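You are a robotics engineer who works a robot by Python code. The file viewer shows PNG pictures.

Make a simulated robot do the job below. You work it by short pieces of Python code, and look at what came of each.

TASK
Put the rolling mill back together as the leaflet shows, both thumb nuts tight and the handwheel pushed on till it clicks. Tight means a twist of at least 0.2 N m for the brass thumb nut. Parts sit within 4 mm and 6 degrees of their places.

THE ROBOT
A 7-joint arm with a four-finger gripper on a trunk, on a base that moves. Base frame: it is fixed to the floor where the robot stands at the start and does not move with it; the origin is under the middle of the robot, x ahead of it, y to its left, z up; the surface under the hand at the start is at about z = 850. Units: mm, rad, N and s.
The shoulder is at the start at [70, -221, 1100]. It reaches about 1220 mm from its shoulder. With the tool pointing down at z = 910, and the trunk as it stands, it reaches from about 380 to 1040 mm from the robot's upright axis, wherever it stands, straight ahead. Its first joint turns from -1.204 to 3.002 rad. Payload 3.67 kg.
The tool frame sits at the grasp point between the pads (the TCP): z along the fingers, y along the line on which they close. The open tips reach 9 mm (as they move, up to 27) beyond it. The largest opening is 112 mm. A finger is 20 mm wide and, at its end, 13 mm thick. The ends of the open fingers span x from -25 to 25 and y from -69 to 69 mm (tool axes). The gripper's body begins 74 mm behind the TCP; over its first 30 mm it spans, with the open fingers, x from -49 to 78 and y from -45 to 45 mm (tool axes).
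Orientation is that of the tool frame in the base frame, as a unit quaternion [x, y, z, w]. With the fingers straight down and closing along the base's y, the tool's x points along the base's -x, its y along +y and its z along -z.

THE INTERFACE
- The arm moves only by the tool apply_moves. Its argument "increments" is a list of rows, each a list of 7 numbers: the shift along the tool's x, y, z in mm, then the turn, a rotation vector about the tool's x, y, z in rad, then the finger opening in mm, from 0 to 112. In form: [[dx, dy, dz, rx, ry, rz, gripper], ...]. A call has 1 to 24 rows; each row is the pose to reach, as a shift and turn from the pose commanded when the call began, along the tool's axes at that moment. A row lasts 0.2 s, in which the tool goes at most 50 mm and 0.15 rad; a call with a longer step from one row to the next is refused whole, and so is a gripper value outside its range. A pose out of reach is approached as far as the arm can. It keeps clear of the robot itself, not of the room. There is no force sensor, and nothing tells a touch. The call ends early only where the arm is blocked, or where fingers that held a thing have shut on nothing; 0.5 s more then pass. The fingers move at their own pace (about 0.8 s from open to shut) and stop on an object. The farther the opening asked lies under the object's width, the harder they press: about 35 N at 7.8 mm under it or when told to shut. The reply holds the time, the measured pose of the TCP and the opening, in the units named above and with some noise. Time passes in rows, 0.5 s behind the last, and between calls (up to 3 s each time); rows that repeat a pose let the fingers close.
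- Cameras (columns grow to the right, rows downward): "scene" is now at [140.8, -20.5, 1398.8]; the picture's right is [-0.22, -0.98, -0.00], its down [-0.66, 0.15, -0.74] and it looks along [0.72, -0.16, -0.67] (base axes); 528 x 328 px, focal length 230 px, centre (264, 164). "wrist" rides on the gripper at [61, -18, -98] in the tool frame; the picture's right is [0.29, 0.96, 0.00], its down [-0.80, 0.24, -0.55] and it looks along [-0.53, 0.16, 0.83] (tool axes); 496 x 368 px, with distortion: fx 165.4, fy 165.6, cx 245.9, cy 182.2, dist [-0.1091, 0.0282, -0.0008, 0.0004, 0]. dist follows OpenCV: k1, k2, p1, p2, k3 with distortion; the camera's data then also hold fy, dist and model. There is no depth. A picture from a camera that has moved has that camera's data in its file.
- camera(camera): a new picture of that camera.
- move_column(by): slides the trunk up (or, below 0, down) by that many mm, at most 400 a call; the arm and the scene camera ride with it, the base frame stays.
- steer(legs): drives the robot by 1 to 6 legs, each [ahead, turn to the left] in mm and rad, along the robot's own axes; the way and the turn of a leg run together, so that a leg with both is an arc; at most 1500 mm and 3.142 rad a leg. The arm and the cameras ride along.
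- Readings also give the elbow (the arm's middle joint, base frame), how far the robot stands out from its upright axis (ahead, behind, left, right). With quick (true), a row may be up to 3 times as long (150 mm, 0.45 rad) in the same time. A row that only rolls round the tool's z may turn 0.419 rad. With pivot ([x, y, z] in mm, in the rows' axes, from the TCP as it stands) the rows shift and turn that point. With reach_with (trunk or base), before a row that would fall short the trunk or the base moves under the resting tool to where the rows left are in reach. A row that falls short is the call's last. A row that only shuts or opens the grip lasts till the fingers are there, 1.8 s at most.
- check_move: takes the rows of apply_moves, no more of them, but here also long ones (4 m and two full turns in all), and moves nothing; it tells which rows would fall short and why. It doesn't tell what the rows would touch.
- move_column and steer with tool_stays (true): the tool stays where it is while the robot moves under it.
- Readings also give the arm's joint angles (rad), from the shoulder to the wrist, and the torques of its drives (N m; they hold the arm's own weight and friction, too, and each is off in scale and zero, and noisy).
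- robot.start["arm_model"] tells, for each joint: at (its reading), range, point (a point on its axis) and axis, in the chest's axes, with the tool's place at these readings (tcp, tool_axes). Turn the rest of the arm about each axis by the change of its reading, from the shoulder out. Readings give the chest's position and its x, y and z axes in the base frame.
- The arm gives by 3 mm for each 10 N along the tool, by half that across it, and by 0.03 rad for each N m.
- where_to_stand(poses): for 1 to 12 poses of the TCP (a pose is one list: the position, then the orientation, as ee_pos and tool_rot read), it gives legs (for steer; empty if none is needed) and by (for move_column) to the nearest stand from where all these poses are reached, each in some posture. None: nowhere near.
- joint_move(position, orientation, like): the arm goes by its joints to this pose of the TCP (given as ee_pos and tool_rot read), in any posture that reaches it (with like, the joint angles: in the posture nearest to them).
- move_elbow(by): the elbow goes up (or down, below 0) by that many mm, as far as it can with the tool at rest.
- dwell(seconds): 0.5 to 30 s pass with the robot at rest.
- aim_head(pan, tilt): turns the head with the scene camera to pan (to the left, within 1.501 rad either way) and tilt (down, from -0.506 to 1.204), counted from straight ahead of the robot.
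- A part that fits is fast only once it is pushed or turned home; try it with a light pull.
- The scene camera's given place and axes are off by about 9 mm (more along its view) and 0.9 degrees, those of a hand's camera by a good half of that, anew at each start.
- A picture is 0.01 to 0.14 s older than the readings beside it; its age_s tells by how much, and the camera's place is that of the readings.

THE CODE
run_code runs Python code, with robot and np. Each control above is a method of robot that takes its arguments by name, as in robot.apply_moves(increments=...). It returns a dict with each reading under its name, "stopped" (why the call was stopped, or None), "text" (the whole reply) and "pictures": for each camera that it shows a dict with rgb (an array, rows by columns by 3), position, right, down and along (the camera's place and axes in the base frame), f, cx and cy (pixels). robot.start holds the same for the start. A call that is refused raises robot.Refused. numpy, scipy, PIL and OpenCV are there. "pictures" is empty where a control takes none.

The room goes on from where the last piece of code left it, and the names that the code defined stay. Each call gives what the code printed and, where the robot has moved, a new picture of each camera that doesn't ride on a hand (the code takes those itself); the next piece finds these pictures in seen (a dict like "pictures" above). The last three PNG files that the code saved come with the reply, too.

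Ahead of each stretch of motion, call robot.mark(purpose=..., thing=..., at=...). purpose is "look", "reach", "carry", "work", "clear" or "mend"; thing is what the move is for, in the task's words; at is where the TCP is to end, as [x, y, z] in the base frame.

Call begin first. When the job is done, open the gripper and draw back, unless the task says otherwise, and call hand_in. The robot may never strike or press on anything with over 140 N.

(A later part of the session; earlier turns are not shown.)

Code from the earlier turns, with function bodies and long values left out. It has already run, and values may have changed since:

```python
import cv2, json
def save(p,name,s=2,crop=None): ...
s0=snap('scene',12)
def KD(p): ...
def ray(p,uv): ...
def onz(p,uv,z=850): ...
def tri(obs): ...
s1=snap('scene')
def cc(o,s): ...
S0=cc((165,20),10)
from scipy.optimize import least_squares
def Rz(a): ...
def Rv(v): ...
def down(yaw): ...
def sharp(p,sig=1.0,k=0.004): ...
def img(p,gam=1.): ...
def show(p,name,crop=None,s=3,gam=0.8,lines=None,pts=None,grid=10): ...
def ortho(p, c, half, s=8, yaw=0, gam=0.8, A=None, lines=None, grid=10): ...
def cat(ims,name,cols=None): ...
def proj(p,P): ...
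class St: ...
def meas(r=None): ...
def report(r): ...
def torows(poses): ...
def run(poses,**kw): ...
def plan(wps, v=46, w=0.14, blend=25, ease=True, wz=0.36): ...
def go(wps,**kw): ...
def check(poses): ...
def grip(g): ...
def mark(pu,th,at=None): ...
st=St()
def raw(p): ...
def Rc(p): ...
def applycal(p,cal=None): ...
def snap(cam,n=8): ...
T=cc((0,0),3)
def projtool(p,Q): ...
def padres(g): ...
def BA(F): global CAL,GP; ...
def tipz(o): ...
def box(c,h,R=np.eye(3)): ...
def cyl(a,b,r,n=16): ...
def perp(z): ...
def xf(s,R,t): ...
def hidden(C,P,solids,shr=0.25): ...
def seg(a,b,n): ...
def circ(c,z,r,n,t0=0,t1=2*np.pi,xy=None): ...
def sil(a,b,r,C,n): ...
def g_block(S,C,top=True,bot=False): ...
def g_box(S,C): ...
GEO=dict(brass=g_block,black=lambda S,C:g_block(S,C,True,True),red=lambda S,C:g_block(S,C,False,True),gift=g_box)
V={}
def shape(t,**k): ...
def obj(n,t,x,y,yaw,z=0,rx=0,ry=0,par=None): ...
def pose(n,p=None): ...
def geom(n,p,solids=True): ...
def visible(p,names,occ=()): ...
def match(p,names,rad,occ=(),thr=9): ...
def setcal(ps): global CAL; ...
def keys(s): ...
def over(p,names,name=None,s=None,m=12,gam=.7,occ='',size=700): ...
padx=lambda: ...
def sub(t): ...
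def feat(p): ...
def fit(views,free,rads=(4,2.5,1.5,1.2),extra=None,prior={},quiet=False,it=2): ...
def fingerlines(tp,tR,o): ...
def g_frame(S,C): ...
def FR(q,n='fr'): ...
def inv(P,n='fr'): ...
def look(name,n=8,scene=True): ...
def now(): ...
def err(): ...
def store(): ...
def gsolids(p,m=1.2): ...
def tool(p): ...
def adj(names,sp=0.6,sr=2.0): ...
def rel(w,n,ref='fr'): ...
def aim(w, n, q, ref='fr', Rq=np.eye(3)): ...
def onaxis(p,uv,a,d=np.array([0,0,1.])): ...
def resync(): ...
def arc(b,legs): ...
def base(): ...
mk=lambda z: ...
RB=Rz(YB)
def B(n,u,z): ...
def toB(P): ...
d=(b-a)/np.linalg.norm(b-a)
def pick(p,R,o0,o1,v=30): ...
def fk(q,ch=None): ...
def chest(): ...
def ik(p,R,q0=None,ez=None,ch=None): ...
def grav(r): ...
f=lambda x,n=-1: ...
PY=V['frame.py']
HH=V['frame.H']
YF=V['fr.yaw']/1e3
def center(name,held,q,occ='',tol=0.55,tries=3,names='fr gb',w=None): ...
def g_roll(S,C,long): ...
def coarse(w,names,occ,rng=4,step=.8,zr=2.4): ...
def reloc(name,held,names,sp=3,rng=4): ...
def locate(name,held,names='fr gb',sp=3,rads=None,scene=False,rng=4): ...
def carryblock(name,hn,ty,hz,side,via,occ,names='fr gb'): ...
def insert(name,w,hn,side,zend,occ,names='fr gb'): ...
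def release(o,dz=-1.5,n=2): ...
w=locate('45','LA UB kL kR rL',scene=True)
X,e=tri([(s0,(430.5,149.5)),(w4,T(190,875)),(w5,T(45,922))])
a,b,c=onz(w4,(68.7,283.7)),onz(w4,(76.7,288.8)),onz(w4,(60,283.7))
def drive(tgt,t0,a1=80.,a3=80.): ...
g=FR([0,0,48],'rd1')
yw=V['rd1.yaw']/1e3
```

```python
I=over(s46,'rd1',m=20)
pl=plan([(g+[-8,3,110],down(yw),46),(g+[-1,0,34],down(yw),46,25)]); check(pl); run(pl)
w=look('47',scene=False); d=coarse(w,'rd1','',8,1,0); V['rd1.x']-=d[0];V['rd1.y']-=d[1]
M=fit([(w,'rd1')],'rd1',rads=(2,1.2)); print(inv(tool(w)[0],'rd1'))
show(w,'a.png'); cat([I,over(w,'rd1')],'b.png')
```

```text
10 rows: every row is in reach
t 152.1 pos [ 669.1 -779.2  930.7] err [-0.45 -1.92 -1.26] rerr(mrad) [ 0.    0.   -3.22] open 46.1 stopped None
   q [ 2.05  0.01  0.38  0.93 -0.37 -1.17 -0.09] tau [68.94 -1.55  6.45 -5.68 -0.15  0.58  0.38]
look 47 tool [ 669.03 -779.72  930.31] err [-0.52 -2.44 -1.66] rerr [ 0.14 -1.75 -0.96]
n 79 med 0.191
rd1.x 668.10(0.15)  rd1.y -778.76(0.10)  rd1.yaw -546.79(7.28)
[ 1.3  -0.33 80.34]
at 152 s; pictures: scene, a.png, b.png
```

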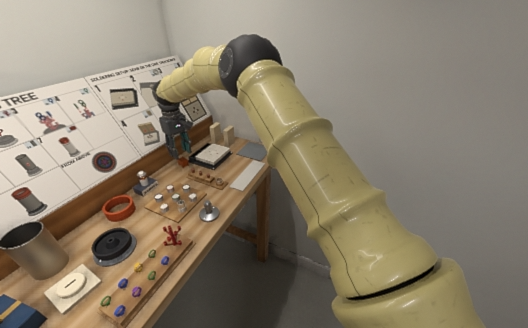

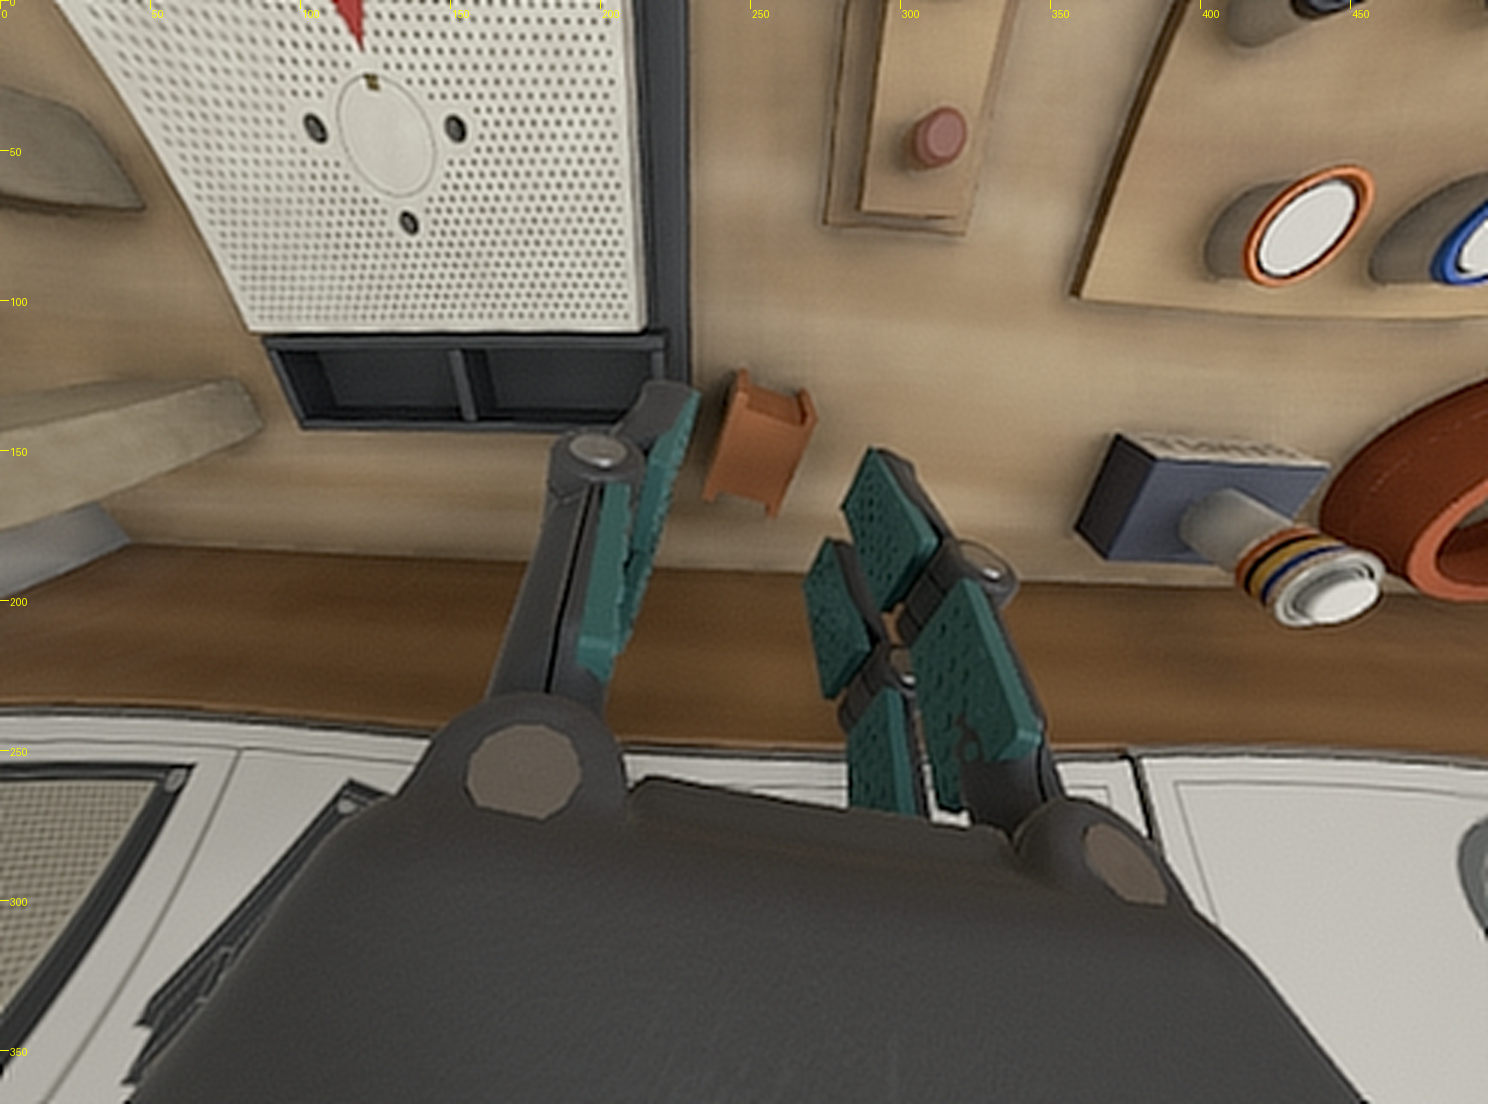

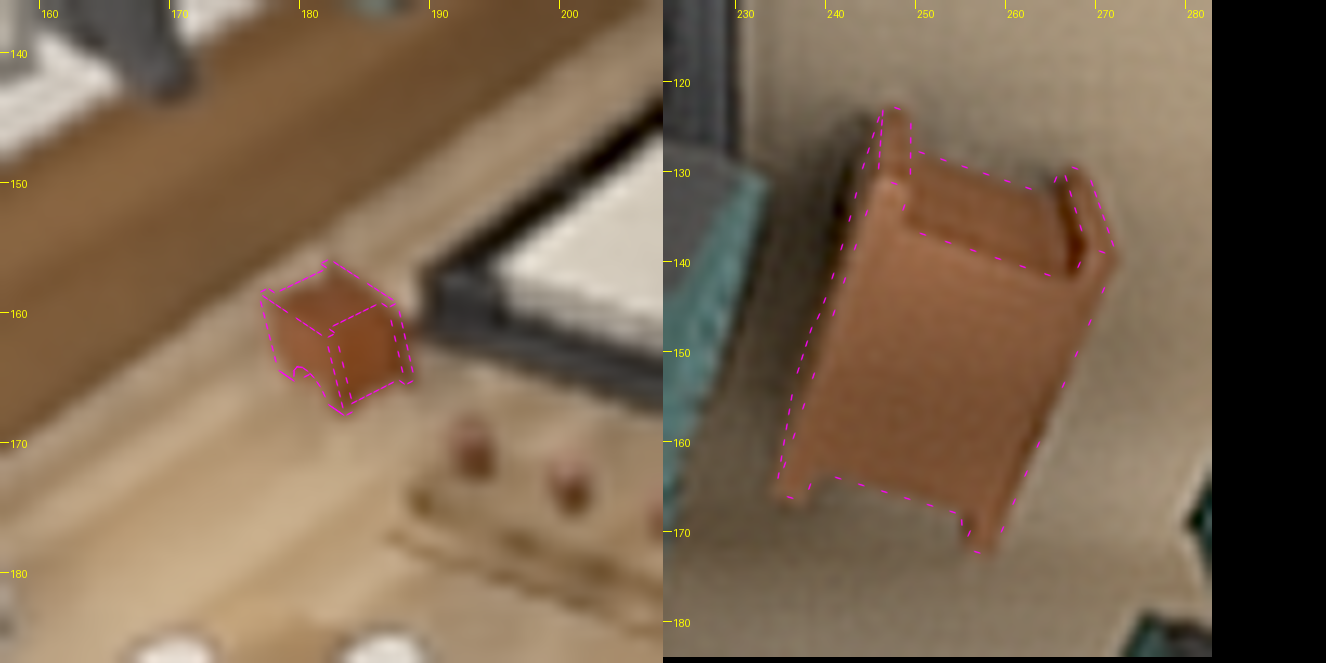

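```python
cl=[inv(onz(w47,T(665,335),875),'rd1'),inv(onz(w47,T(665,380),875),'rd1'),inv(onz(w47,T(690,380),858),'rd1')]; print(cl)
assert cl[1][1]<-34
p=st.p+FR([0,0,48.5],'rd1')-tool(w47)[0]; yw=V['rd1.yaw']/1e3
pick(p,down(yw),36,15,v=20); assert 23<st.r['opening']<29
obj('h6','red',0,0,0,z=-48.5,par='tool')
mark('carry','second red top block',FR([0,-PY,145]))
TU=0.85; b=base(); bc=np.array([b[0],b[1],0]); tgt=FR([-45,-PY-25,222]); pre=bc+Rz(-TU)@(tgt-bc)
go([(st.p+[-6,2,60],None,None,35),(st.p+[-50,70,160],None,None),(pre,down(YF-TU),None)])
r=robot.steer(legs=[[0,TU]]); st.r=r; resync(); report(r); print(r['robot x, y, heading'])
w=look('48',scene=False); M=fit([(w,'h6')],'h6:x,z',rads=(3,2,1.2)); w=reloc('48','h6 LA UB kL kR rL','fr gb',rng=6)
over(w,'h6 fr UB','a.png',size=1000,occ='LA kL kR rL')
```

```text
[array([-26.96, -37.92,  25.04]), array([-14.09, -34.76,  25.04]), array([-11.45, -27.94,   8.04])]
t 154.3 pos [ 667.4 -776.8  900.6] err [-1.22 -0.48  0.48] rerr(mrad) [-1.93  0.54  0.08] open 25.9 stopped None
   q [ 2.02  0.01  0.37  0.95 -0.37 -1.13 -0.08] tau [66.95 -0.58  6.98 -6.69 -0.17  0.63  0.29]
t 157.1 pos [ 483.  -503.6 1070.7] err [-0.53  0.01 -1.26] rerr(mrad) [-0.64  2.76 -5.37] open 25.9 stopped None
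   q [ 2.77  0.02  0.31  1.93 -0.16 -0.87  0.56] tau [38.74  2.41  4.13 -6.41 -0.1   0.45  0.38]
t 159.8 pos [ 807.5  -72.2 1070.3] err [-0.38  0.37 -0.62] rerr(mrad) [ 0.65  1.95 -4.48] open 25.9 stopped None
   q [ 2.77  0.02  0.31  1.93 -0.16 -0.87  0.55] tau [39.86  3.41  5.01 -7.19  0.03  0.29  0.26]
[167.0, 75.0, -0.099]
look 48 tool [ 807.88  -72.57 1070.92] err [ 0.  0. -0.] rerr [-0. -0.  0.]
n 35 med 0.299
h6.x 0.62(0.25)  h6.z -49.77(0.63)
n 187 med 0.201
aw48.0 -0.32(0.35)  aw48.1 0.84(0.31)  aw48.2 -0.52(0.26)  aw48.3 1.71(1.53)  aw48.4 -1.67(1.87)  aw48.5 -1.72(0.76)
rel [-39.73 -81.05 170.66] [ 3.69 -0.96  0.23]
at 160 s; pictures: scene, a.png
```

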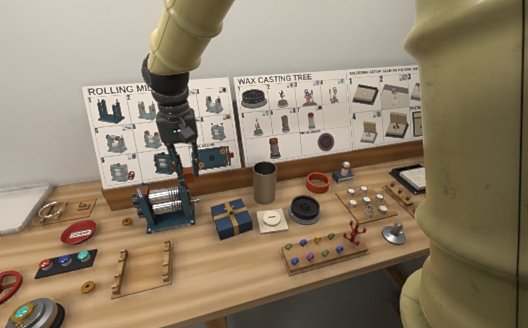

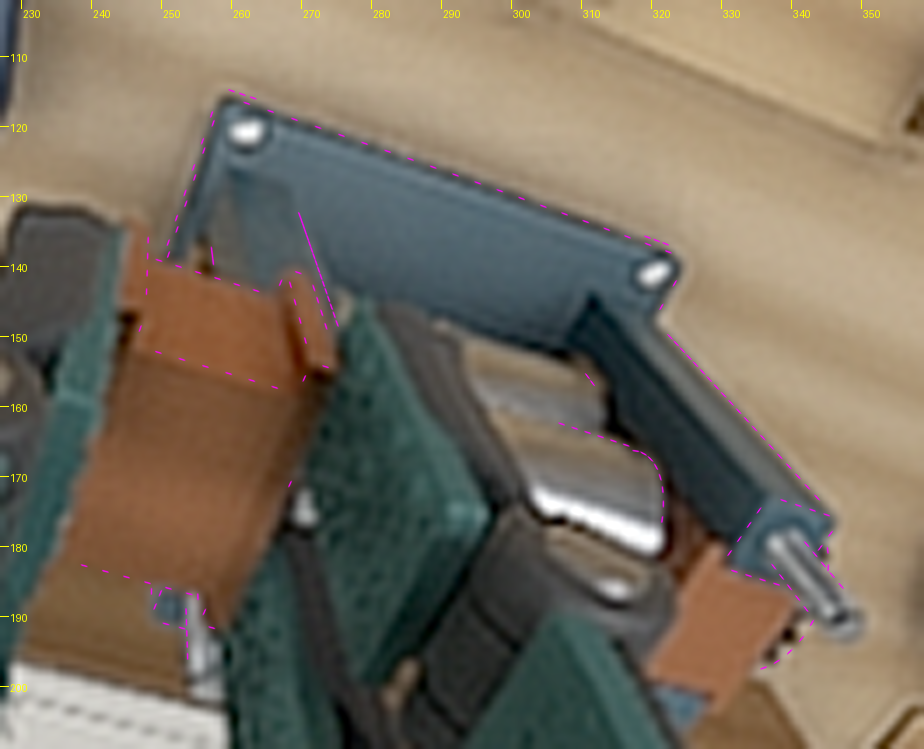

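```python
p,R=aim(w48,'h6',[0,-PY,HH+6])
go([(p+[0,0,38],R,None,40),(p,R,None,18)])
w=look('49',scene=True); M=fit([(w48,'h6'),(w49,'h6','fr')],'h6:x,z',rads=(2,1.2)); w=reloc('49','h6 LA UB kL kR rL','fr gb')
cat([over(w,'h6 fr',size=900,occ='LA kL kR rL UB'),over(s49,'h6 fr',size=650,occ='LA kL kR rL UB')],'a.png')
```

```text
t 161.5 pos [ 854.9  -55.  1032.5] err [ 1.15  0.55 -0.46] rerr(mrad) [ 1.97  0.31 -6.23] open 25.9 stopped None
   q [ 2.66 -0.03  0.31  1.83 -0.15 -0.85  0.55] tau [44.81  4.95  4.05 -5.94 -0.24  0.38  0.29]
look 49 tool [ 853.47  -56.88 1033.24] err [-0.28 -1.33  0.29] rerr [ 2.68 -0.77 -2.13]
n 75 med 0.28
h6.x 1.21(0.16)  h6.z -50.49(0.40)
n 199 med 0.178
aw49.0 0.70(0.19)  aw49.1 2.34(0.16)  aw49.2 -0.80(0.20)  aw49.3 -1.48(1.09)  aw49.4 -0.99(1.32)  aw49.5 -0.86(0.71)
rel [  1.28 -52.4  131.99] [-0.46 -0.22 -1.27]
at 161 s; pictures: scene, a.png
```

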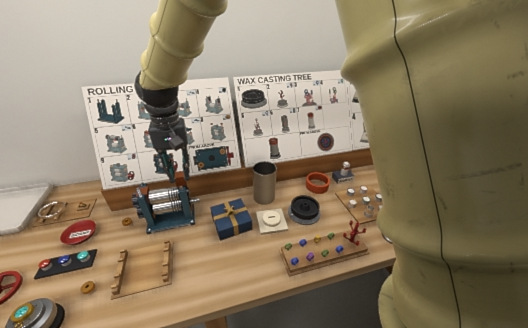

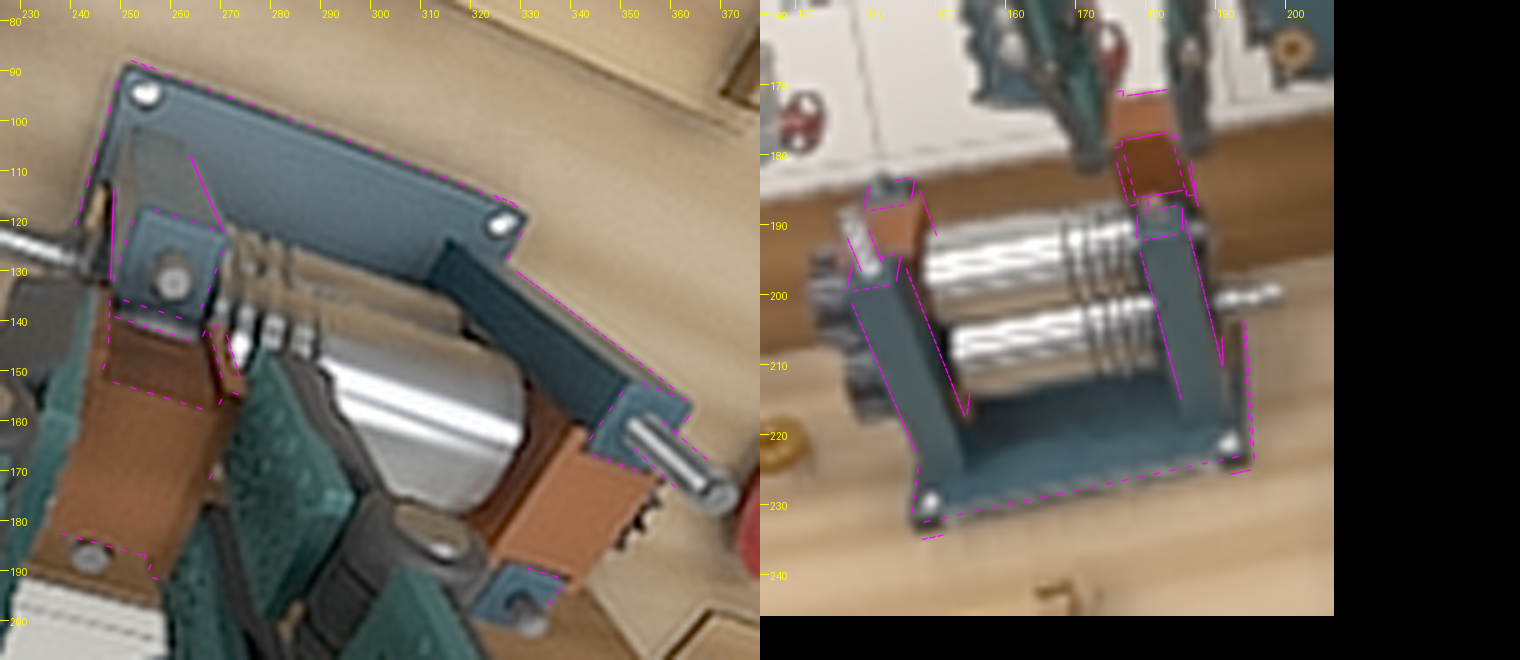

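```python
shape('h6',x=0.9,z=-49.9)
w=insert('50',w49,'h6',-1,97,'LA UB kL kR rL')
assert rel(w,'h6')[0][2]<100
mark('clear','second red top block',st.p+[0,0,55])
run(release(40,0)+plan([(st.p+[0,0,55],None,40,40)]))
obj('rR','red',0,-PY,0,z=95.5,par='fr')
w=locate('51','LA UB kL kR rL rR',scene=True); M=fit([(w51,'rL rR','fr UB')],'rL:z rR:z',rads=(2,1.2))
over(w51,'rL rR fr','a.png',occ='UB LA kL kR',size=900); store()
cat([show(w18,None,(405,225,475,285),11,gam=.55),show(w7,None,(426,230,496,290),11,gam=.55),show(s0,None,(40,90,90,130),15,gam=.55),show(w16,None,(50,70,200,190),5,gam=.55)],'b.png',2)
cat([ortho(w,B(988,230,1072),210,2,A=RB@Rv([0,-1.05,0]),grid=100) for w in (w18,w51)],'c.png')
```

```text
t 162.6 pos [ 852.   -55.2 1020.5] err [-0.74  0.43  0.43] rerr(mrad) [-0.54 -3.39 -4.24] open 25.9 stopped None
   q [ 2.65 -0.03  0.3   1.84 -0.16 -0.82  0.56] tau [44.44  5.15  4.28 -5.45  0.11  0.15  0.24]
look 50 tool [ 852.88  -56.56 1019.62] err [ 0.15 -0.93 -0.46] rerr [ 2.44 -1.91 -1.43]
n 30 med 0.198
h6.x 1.02(0.24)  h6.z -49.68(0.51)
n 207 med 0.191
aw50.0 -0.72(0.17)  aw50.1 1.77(0.13)  aw50.2 -0.53(0.18)  aw50.3 -0.46(0.97)  aw50.4 -1.76(1.31)  aw50.5 -1.64(0.69)
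rel [ -0.72 -53.11 119.45] [ 0.78 -1.86 -1.35]
t 163.7 pos [852.8 -55.1 997.7] err [ 0.06  0.53 -0.15] rerr(mrad) [-0.28 -1.41 -4.24] open 25.9 stopped None
   q [ 2.62 -0.04  0.3   1.85 -0.16 -0.78  0.56] tau [46.64  4.99  3.73 -4.91 -0.16  0.24  0.28]
look 50e tool [851.97 -55.53 997.21] err [-0.77  0.11 -0.64] rerr [ 2.19 -1.78 -2.12]
n 217 med 0.196
aw50e.0 0.49(0.12)  aw50e.1 0.66(0.10)  aw50e.2 -0.19(0.16)  aw50e.3 -0.00(0.84)  aw50e.4 -1.11(1.13)  aw50e.5 -1.41(0.64)
rel [ -0.45 -53.11  97.15] [ 0.79 -1.04 -1.81]
t 165.6 pos [ 851.7  -55.5 1051.8] err [-1.04  0.13 -1.05] rerr(mrad) [-0.28 -1.41 -4.24] open 40.1 stopped None
   q [ 2.69 -0.02  0.32  1.83 -0.16 -0.88  0.56] tau [42.89  4.37  3.11 -6.25 -0.08  0.31  0.24]
look 51 tool [ 851.86  -55.82 1052.4 ] err [-0.88 -0.18 -0.45] rerr [ 1.85 -1.64 -3.  ]
n 238 med 0.2
aw51.0 -0.86(0.23)  aw51.1 0.54(0.18)  aw51.2 -0.63(0.24)  aw51.3 1.74(1.11)  aw51.4 -2.35(1.40)  aw51.5 0.01(0.69)
n 104 med 0.355
rL.z 95.85(0.29)  rR.z 95.95(0.35)
at 166 s; pictures: scene, a.png, b.png, c.png
```

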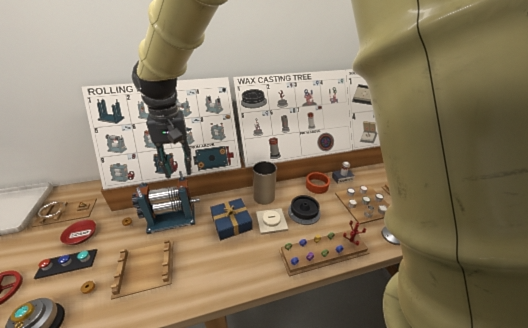

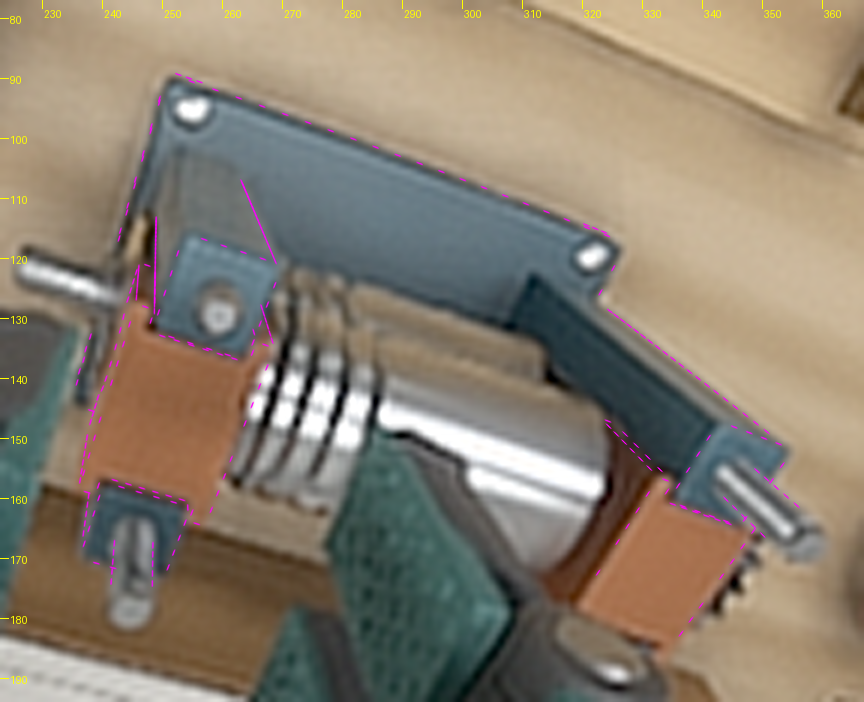

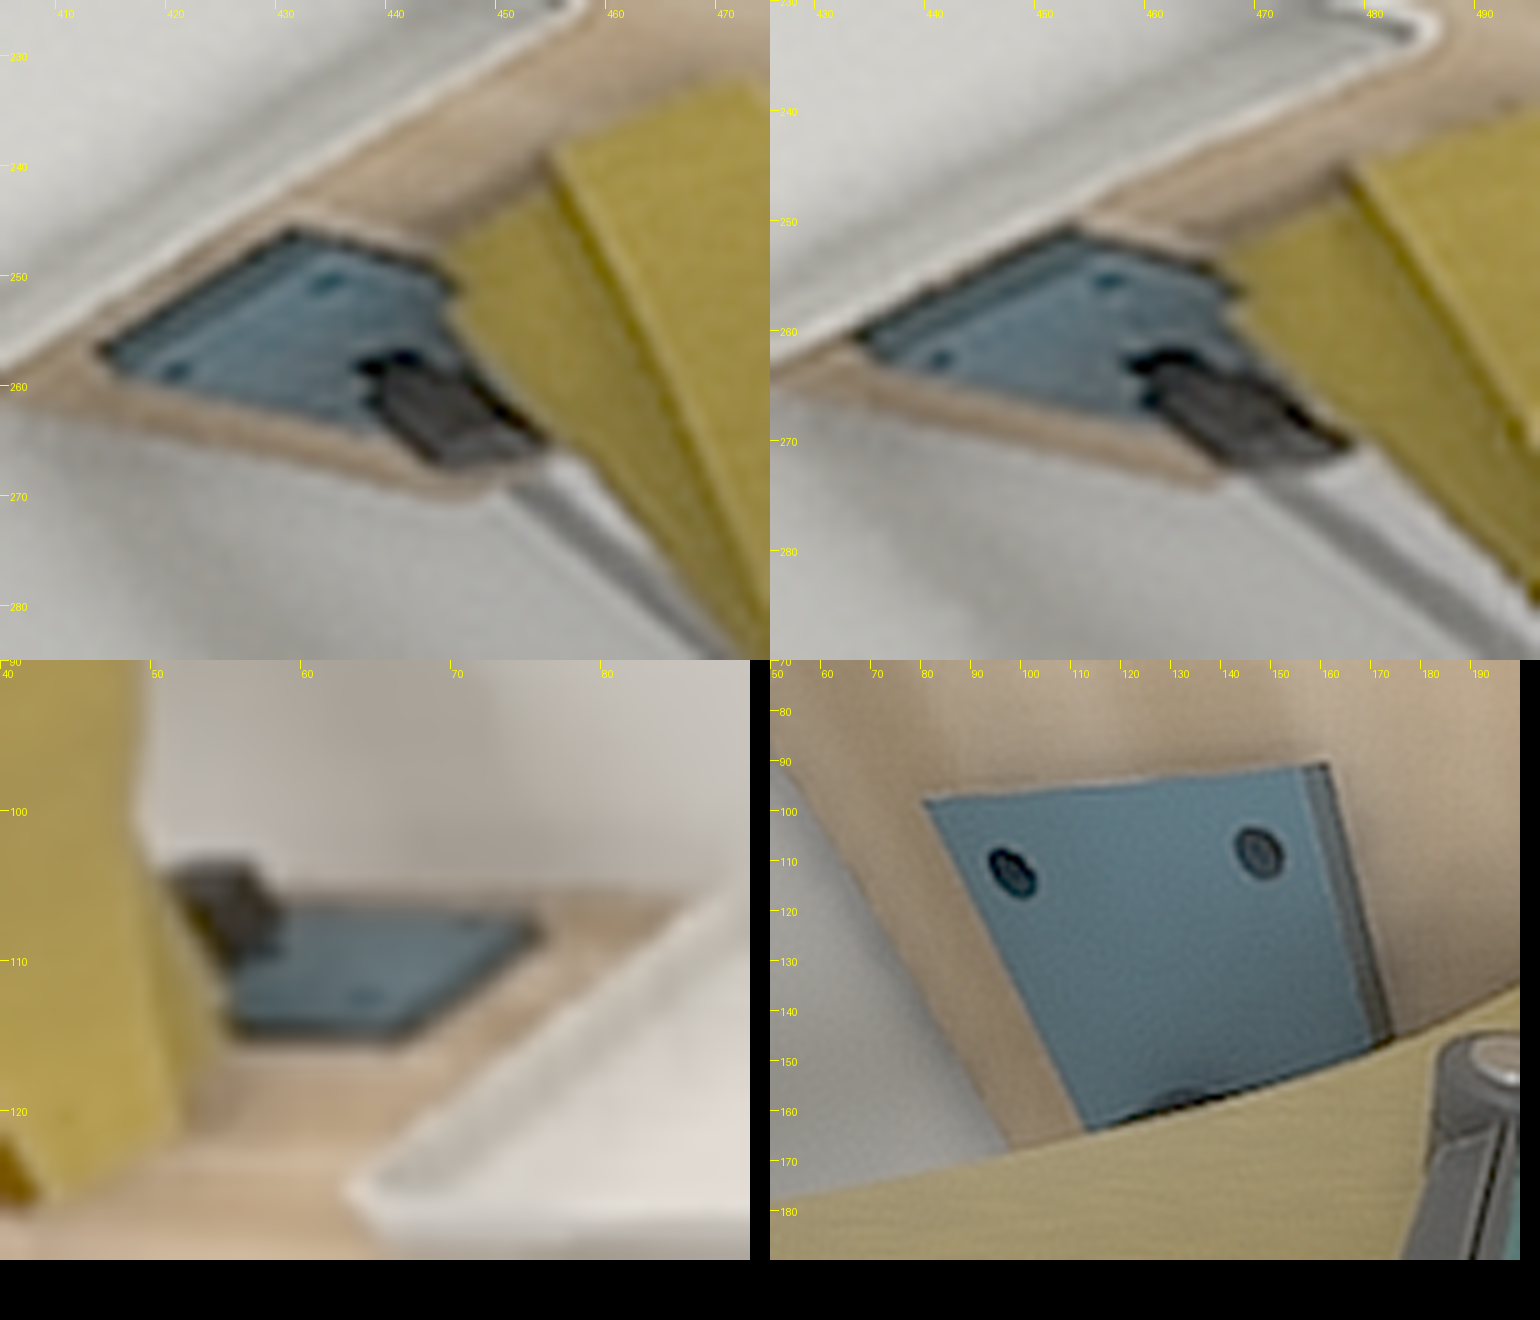

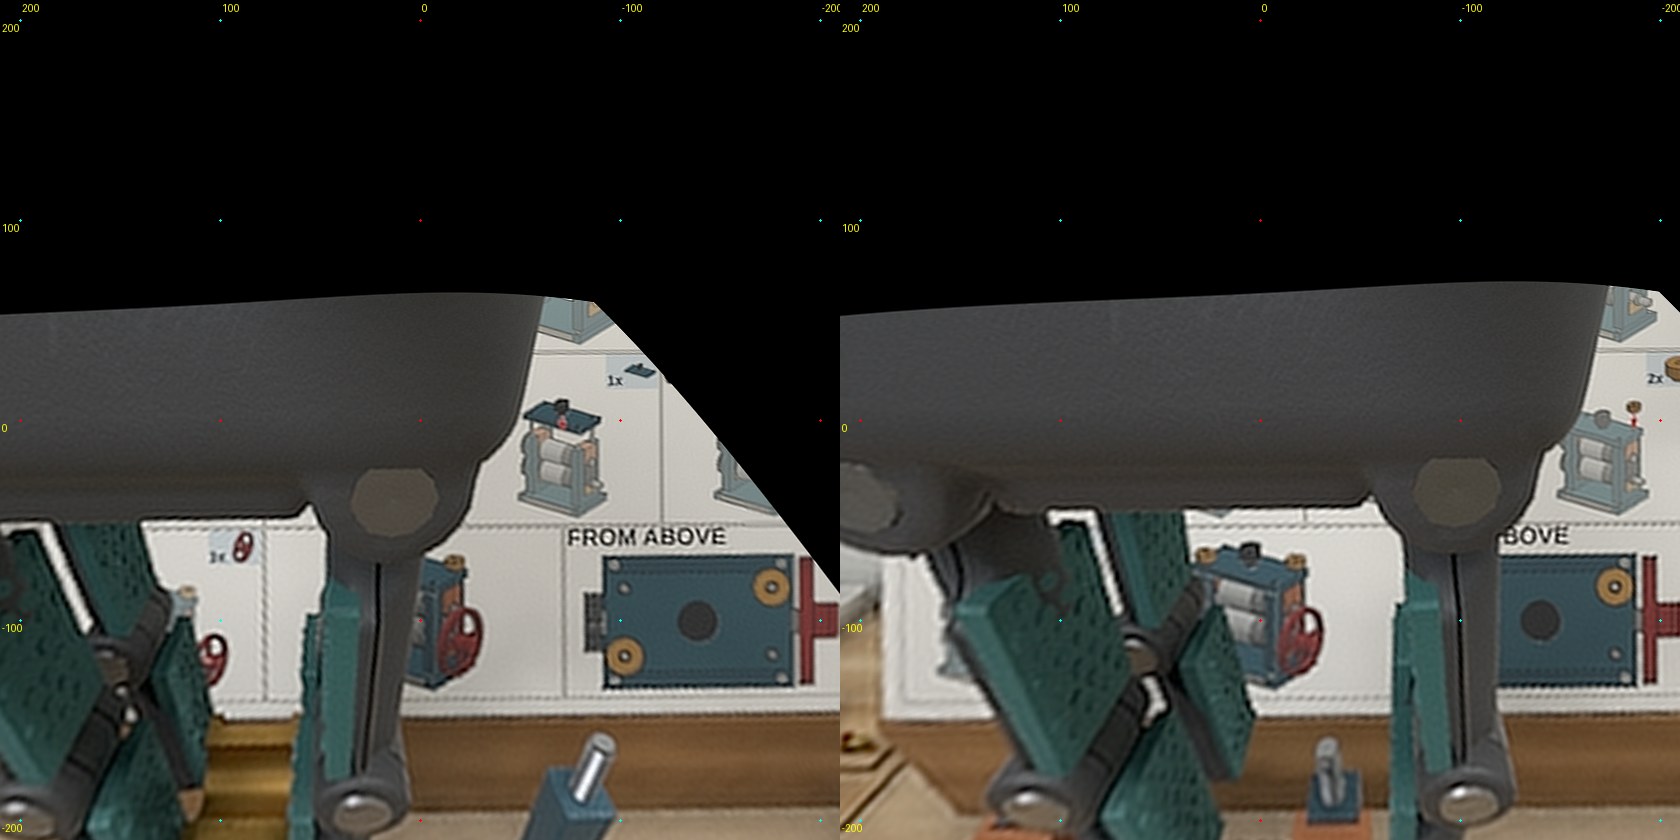

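```python
def g_plate(S,C):
    a,b,h=S['a'],S['b'],S['h']; E,O=g_box(S,C); E=[E]; Zx=(0,0,1.)
    for sx in (1,-1):
        for sy in (1,-1): E.append(circ((sx*S['hx'],sy*S['hy'],h),Zx,S['r'],12))
    E+=[sil((0,0,S['k0']+1),(0,0,S['k1']-2),S['rk'],C,6),circ((0,0,S['k1']),Zx,S['rk']-1,24)]; O.append(cyl((0,0,S['k0']),(0,0,S['k1']),S['rk']-.8))
    return np.concatenate(E),O
GEO['plate']=g_plate
h1_,h2_=onz(w16,(147.8,108.6),860),onz(w16,(98.4,112.6),860); c1,c2=onz(w16,(156.5,91),860),onz(w16,(80.5,98.2),860); print(toB(h1_),toB(h2_),toB(c1),toB(c2))
d=(c2-c1)/np.linalg.norm(c2-c1); c=(h1_+h2_)/2+52.75*np.array([-d[1],d[0],0])
shape('plate',a=np.linalg.norm(c2-c1)/2,b=np.linalg.norm(c-(c1+c2)/2),h=10,hx=23.95,hy=52.75,r=4.7,k0=20,k1=40,rk=14); obj('pl','plate',c[0],c[1],np.arctan2(d[1],d[0])); print(toB(c),sub('plate'),sub('pl'))
_match=match
def match(p,names,rad,occ=(),thr=9):
    out=[]
    for m in _match(p,names,rad,occ,thr):
        if m[1]=='pl':
            f=p['f32']; y=((f[...,0]-f[...,2])>.36*f[...,0])&(f[...,1]>.8*f[...,0]); y=cv2.dilate(y.astype(np.uint8),np.ones((5,5)))
            k=y[m[3][:,1].astype(int),m[3][:,0].astype(int)]==0; m=(m[0],m[1],*[a[k] for a in m[2:]])
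        out.append(m)
    return out
fr_,pr_=adj('w14 w15 w16 w12 w13',0.8,2)
M=fit([(w,'pl') for w in (w14,w15,w16,w12,w18,w7,w24,s0,s12)],'pl plate:a,b,h,r,k1,rk'+fr_,rads=(2.5,1.5,1.2),prior=pr_); print(toB(pose('pl')[0]))
cat([over(w,'pl',size=700) for w in (w16,w18,w24,s0)],'a.png',2)
for v in ([(s0,T(43,33)),(s1,T(852,127)),(s18,T(539,194))],[(s0,T(149,110)),(s1,T(886,186)),(s18,T(626,272))]):
    X,e=tri(v); print('switch',toB(X),e)
```

```text
[1007.94  976.99  860.  ] [1055.89  977.53  860.  ] [996.34 963.99 860.  ] [1066.4   965.33  860.  ]
[1030.91 1030.    860.  ] {'a': 35.03563844982484, 'b': 65.34168857475562, 'h': 10.0, 'hx': 23.95, 'hy': 52.75, 'r': 4.7, 'k0': 20.0, 'k1': 40.0, 'rk': 14.0} {'x': 1275.406876696141, 'y': 704.9877295047022, 'z': 0.0, 'yaw': -260.8798697558608, 'rx': 0.0, 'ry': 0.0}
n 526 med 0.243
pl.x 1274.52(0.38)  pl.y 704.16(0.35)  pl.yaw -264.85(1.85)  plate.a 35.75(0.20)  plate.b 65.34(0.08)  plate.h 9.17(0.21)  plate.r 4.21(0.05)  plate.k1 41.96(0.30)  plate.rk 12.26(0.41)  aw14.0 -1.24(0.48)  aw14.1 -0.84(0.39)  aw14.2 -0.95(0.55)  aw14.3 -0.04(1.92)  aw14.4 1.09(1.81)  aw14.5 -0.55(1.67)  aw15.0 -1.93(0.45)  aw15.1 0.01(0.39)  aw15.2 -1.93(0.54)  aw15.3 0.80(1.92)  aw15.4 2.28(1.82)  aw15.5 -1.22(1.68)  aw16.0 -1.04(0.42)  aw16.1 -0.79(0.37)  aw16.2 -0.67(0.52)  aw16.3 -0.19(1.94)  aw16.4 0.71(1.87)  aw16.5 -1.20(1.70)  aw12.0 -0.53(0.70)  aw12.1 0.31(0.63)  aw12.2 -0.45(0.72)  aw12.3 0.46(1.79)  aw12.4 1.80(1.47)  aw12.5 0.77(1.76)  aw13.0 0.00(0.80)  aw13.1 0.00(0.80)  aw13.2 0.00(0.80)  aw13.3 0.00(2.00)  aw13.4 0.00(2.00)  aw13.5 0.00(2.00)
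[1030.28 1028.96  849.96]
switch [1100.21 1015.3  1233.67] [1.091434303037088, 2.155529020733068, 1.2201968879003102]
switch [1104.13  933.52 1148.56] [1.0670259484427123, 1.093559731499626, 0.9077461279324588]
at 166 s; pictures: a.png
```

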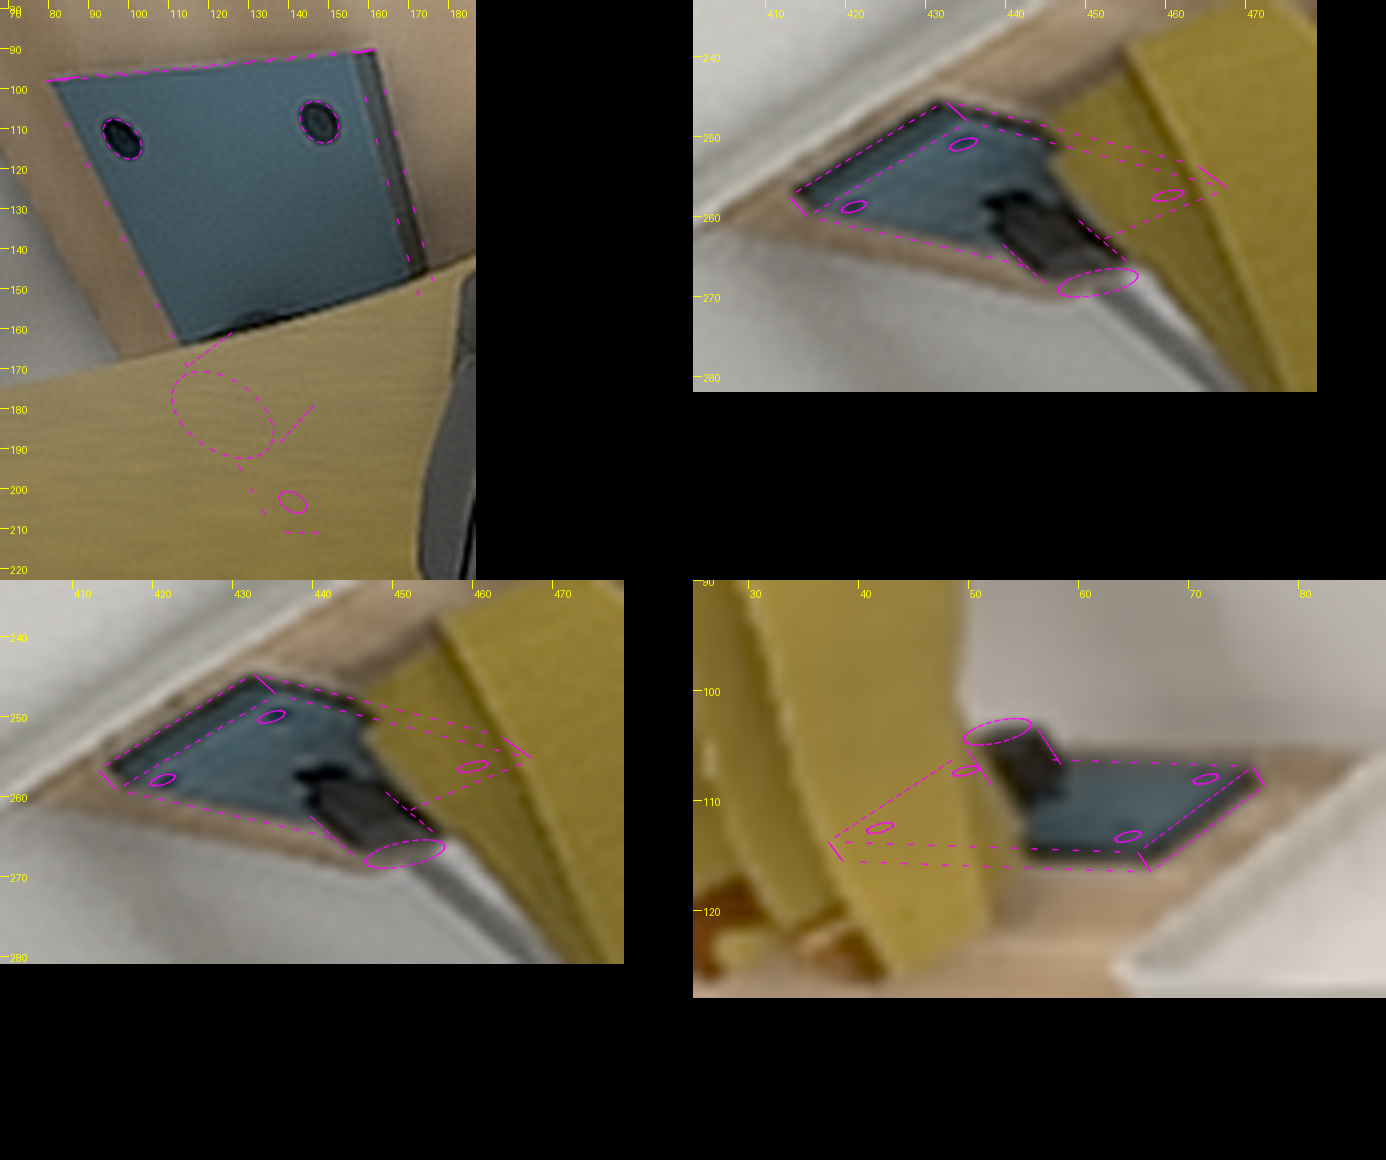

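```python
shape('plate',k0=17,k1=38,rk=13.5)
g=FR([0,0,42],'pl'); YP=V['pl.yaw']/1e3
mark('reach','top plate',g)
go([(st.p+[-10,0,40],down(YP-.45),56)])
drive([*B(150,560,0)[:2],0.35],1.45)
pl=plan([(FR([-100,0,80],'pl'),down(YP),56),(FR([-45,0,60],'pl'),down(YP),56,25)]); check(pl); run(pl)
w=look('52',scene=True)
show(w,'a.png',gam=.6); cat([over(w,'pl',size=900),show(s52,None,(40,60,200,240),4)],'b.png')
```

```text
t 167.2 pos [ 842.5  -55.4 1091.9] err [-0.24  0.23 -0.95] rerr(mrad) [-1.87  0.7  -0.12] open 56.3 stopped None
   q [ 2.77 -0.11  0.24  1.81  0.01 -0.94  0.86] tau [39.32  5.92  1.99 -6.62 -0.2   0.41  0.28]
[[80.0, 1.5811695600089972], [317.5721553875926, 0.0], [80.0, -1.1264758241870227]] [np.float64(180.67102040862895), np.float64(122.04262950798221), np.float64(150.00000000000009)]
t 175.9 pos [ 981.5  635.7 1092.3] err [ 0.6   0.83 -0.26] rerr(mrad) [-0.29 -0.41 -3.56] open 56.3 stopped None
   q [ 2.77 -0.11  0.24  1.81  0.01 -0.94  0.87] tau [39.8   5.9   0.97 -6.05 -0.19  0.45  0.28]
[311.4, 480.8, 0.31]
11 rows: every row is in reach
t 179.3 pos [1231.8  714.7  909.9] err [ 0.71 -1.24 -0.06] rerr(mrad) [-4.23 -1.45 -7.92] open 56.3 stopped None
   q [ 2.13 -0.15  0.12  1.09 -0.03 -1.04  0.79] tau [66.74  3.46  1.93 -6.56 -0.13  0.25  0.2 ]
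look 52 tool [1230.8   713.51  909.18] err [-0.29 -2.43 -0.78] rerr [-5.6  -4.45 -4.43]
at 179 s; pictures: scene, a.png, b.png
```

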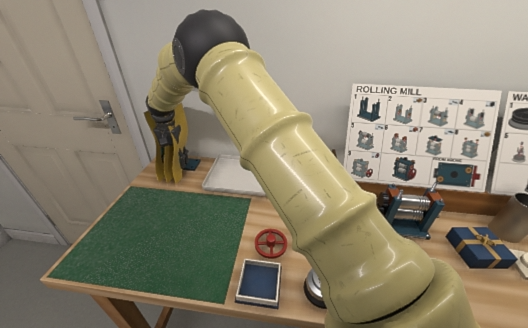

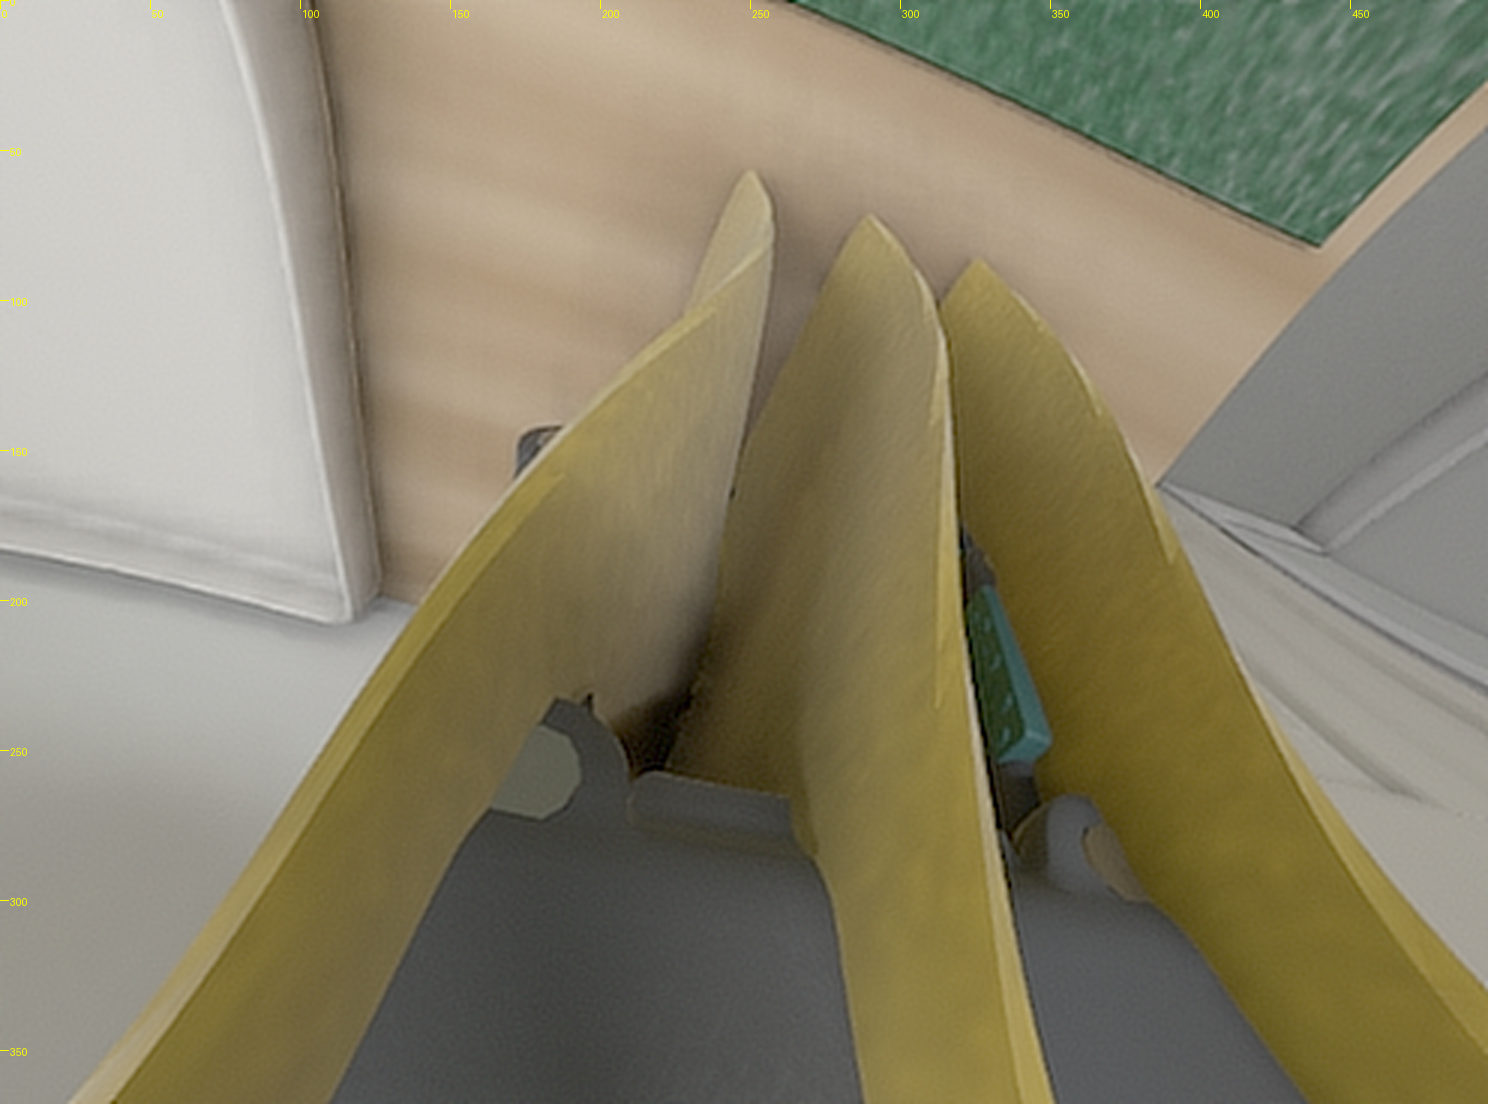

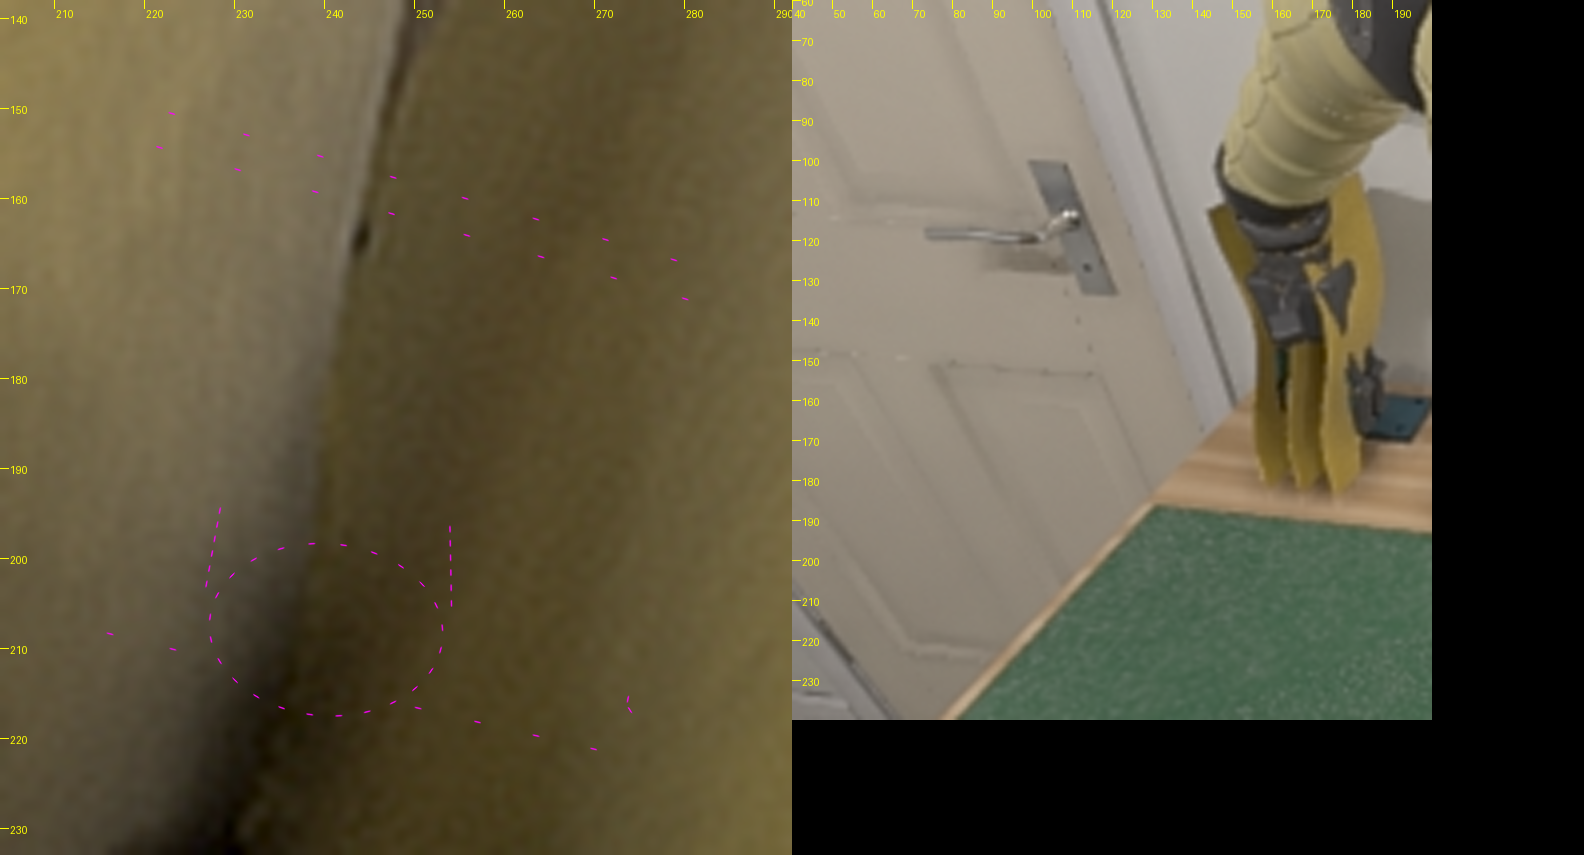

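```python
I=over(s52,'pl',size=750)
keep=dict(V); M=fit([(s52,'pl')],'pl:x,y',rads=(2,1.2)); dd=np.hypot(V['pl.x']-keep['pl.x'],V['pl.y']-keep['pl.y']); V.update(keep); print(dd)
assert dd<7
RT=Rv([.005,.003,.005])@down(YP)
go([(FR([0,0,42.5],'pl')+[0,1.5,0],RT,56,15)])
w=look('53',scene=True)
show(w,'a.png',gam=.6); cat([over(w,'pl',size=800),I],'b.png')
```

```text
n 23 med 0.209
pl.x 1276.16(3.34)  pl.y 704.02(2.61)
1.6504850744334252
t 180.9 pos [1276.5  704.2  892.7] err [ 1.98 -1.46  0.24] rerr(mrad) [-2.76 -1.28 -4.99] open 56.3 stopped None
   q [ 2.03 -0.12  0.1   0.92 -0.04 -1.11  0.75] tau [69.15  0.76  2.77 -7.05 -0.28  0.4   0.37]
look 53 tool [1276.72  703.24  892.85] err [ 2.2  -2.42  0.38] rerr [-5.37 -0.63 -1.35]
at 181 s; pictures: scene, a.png, b.png
```

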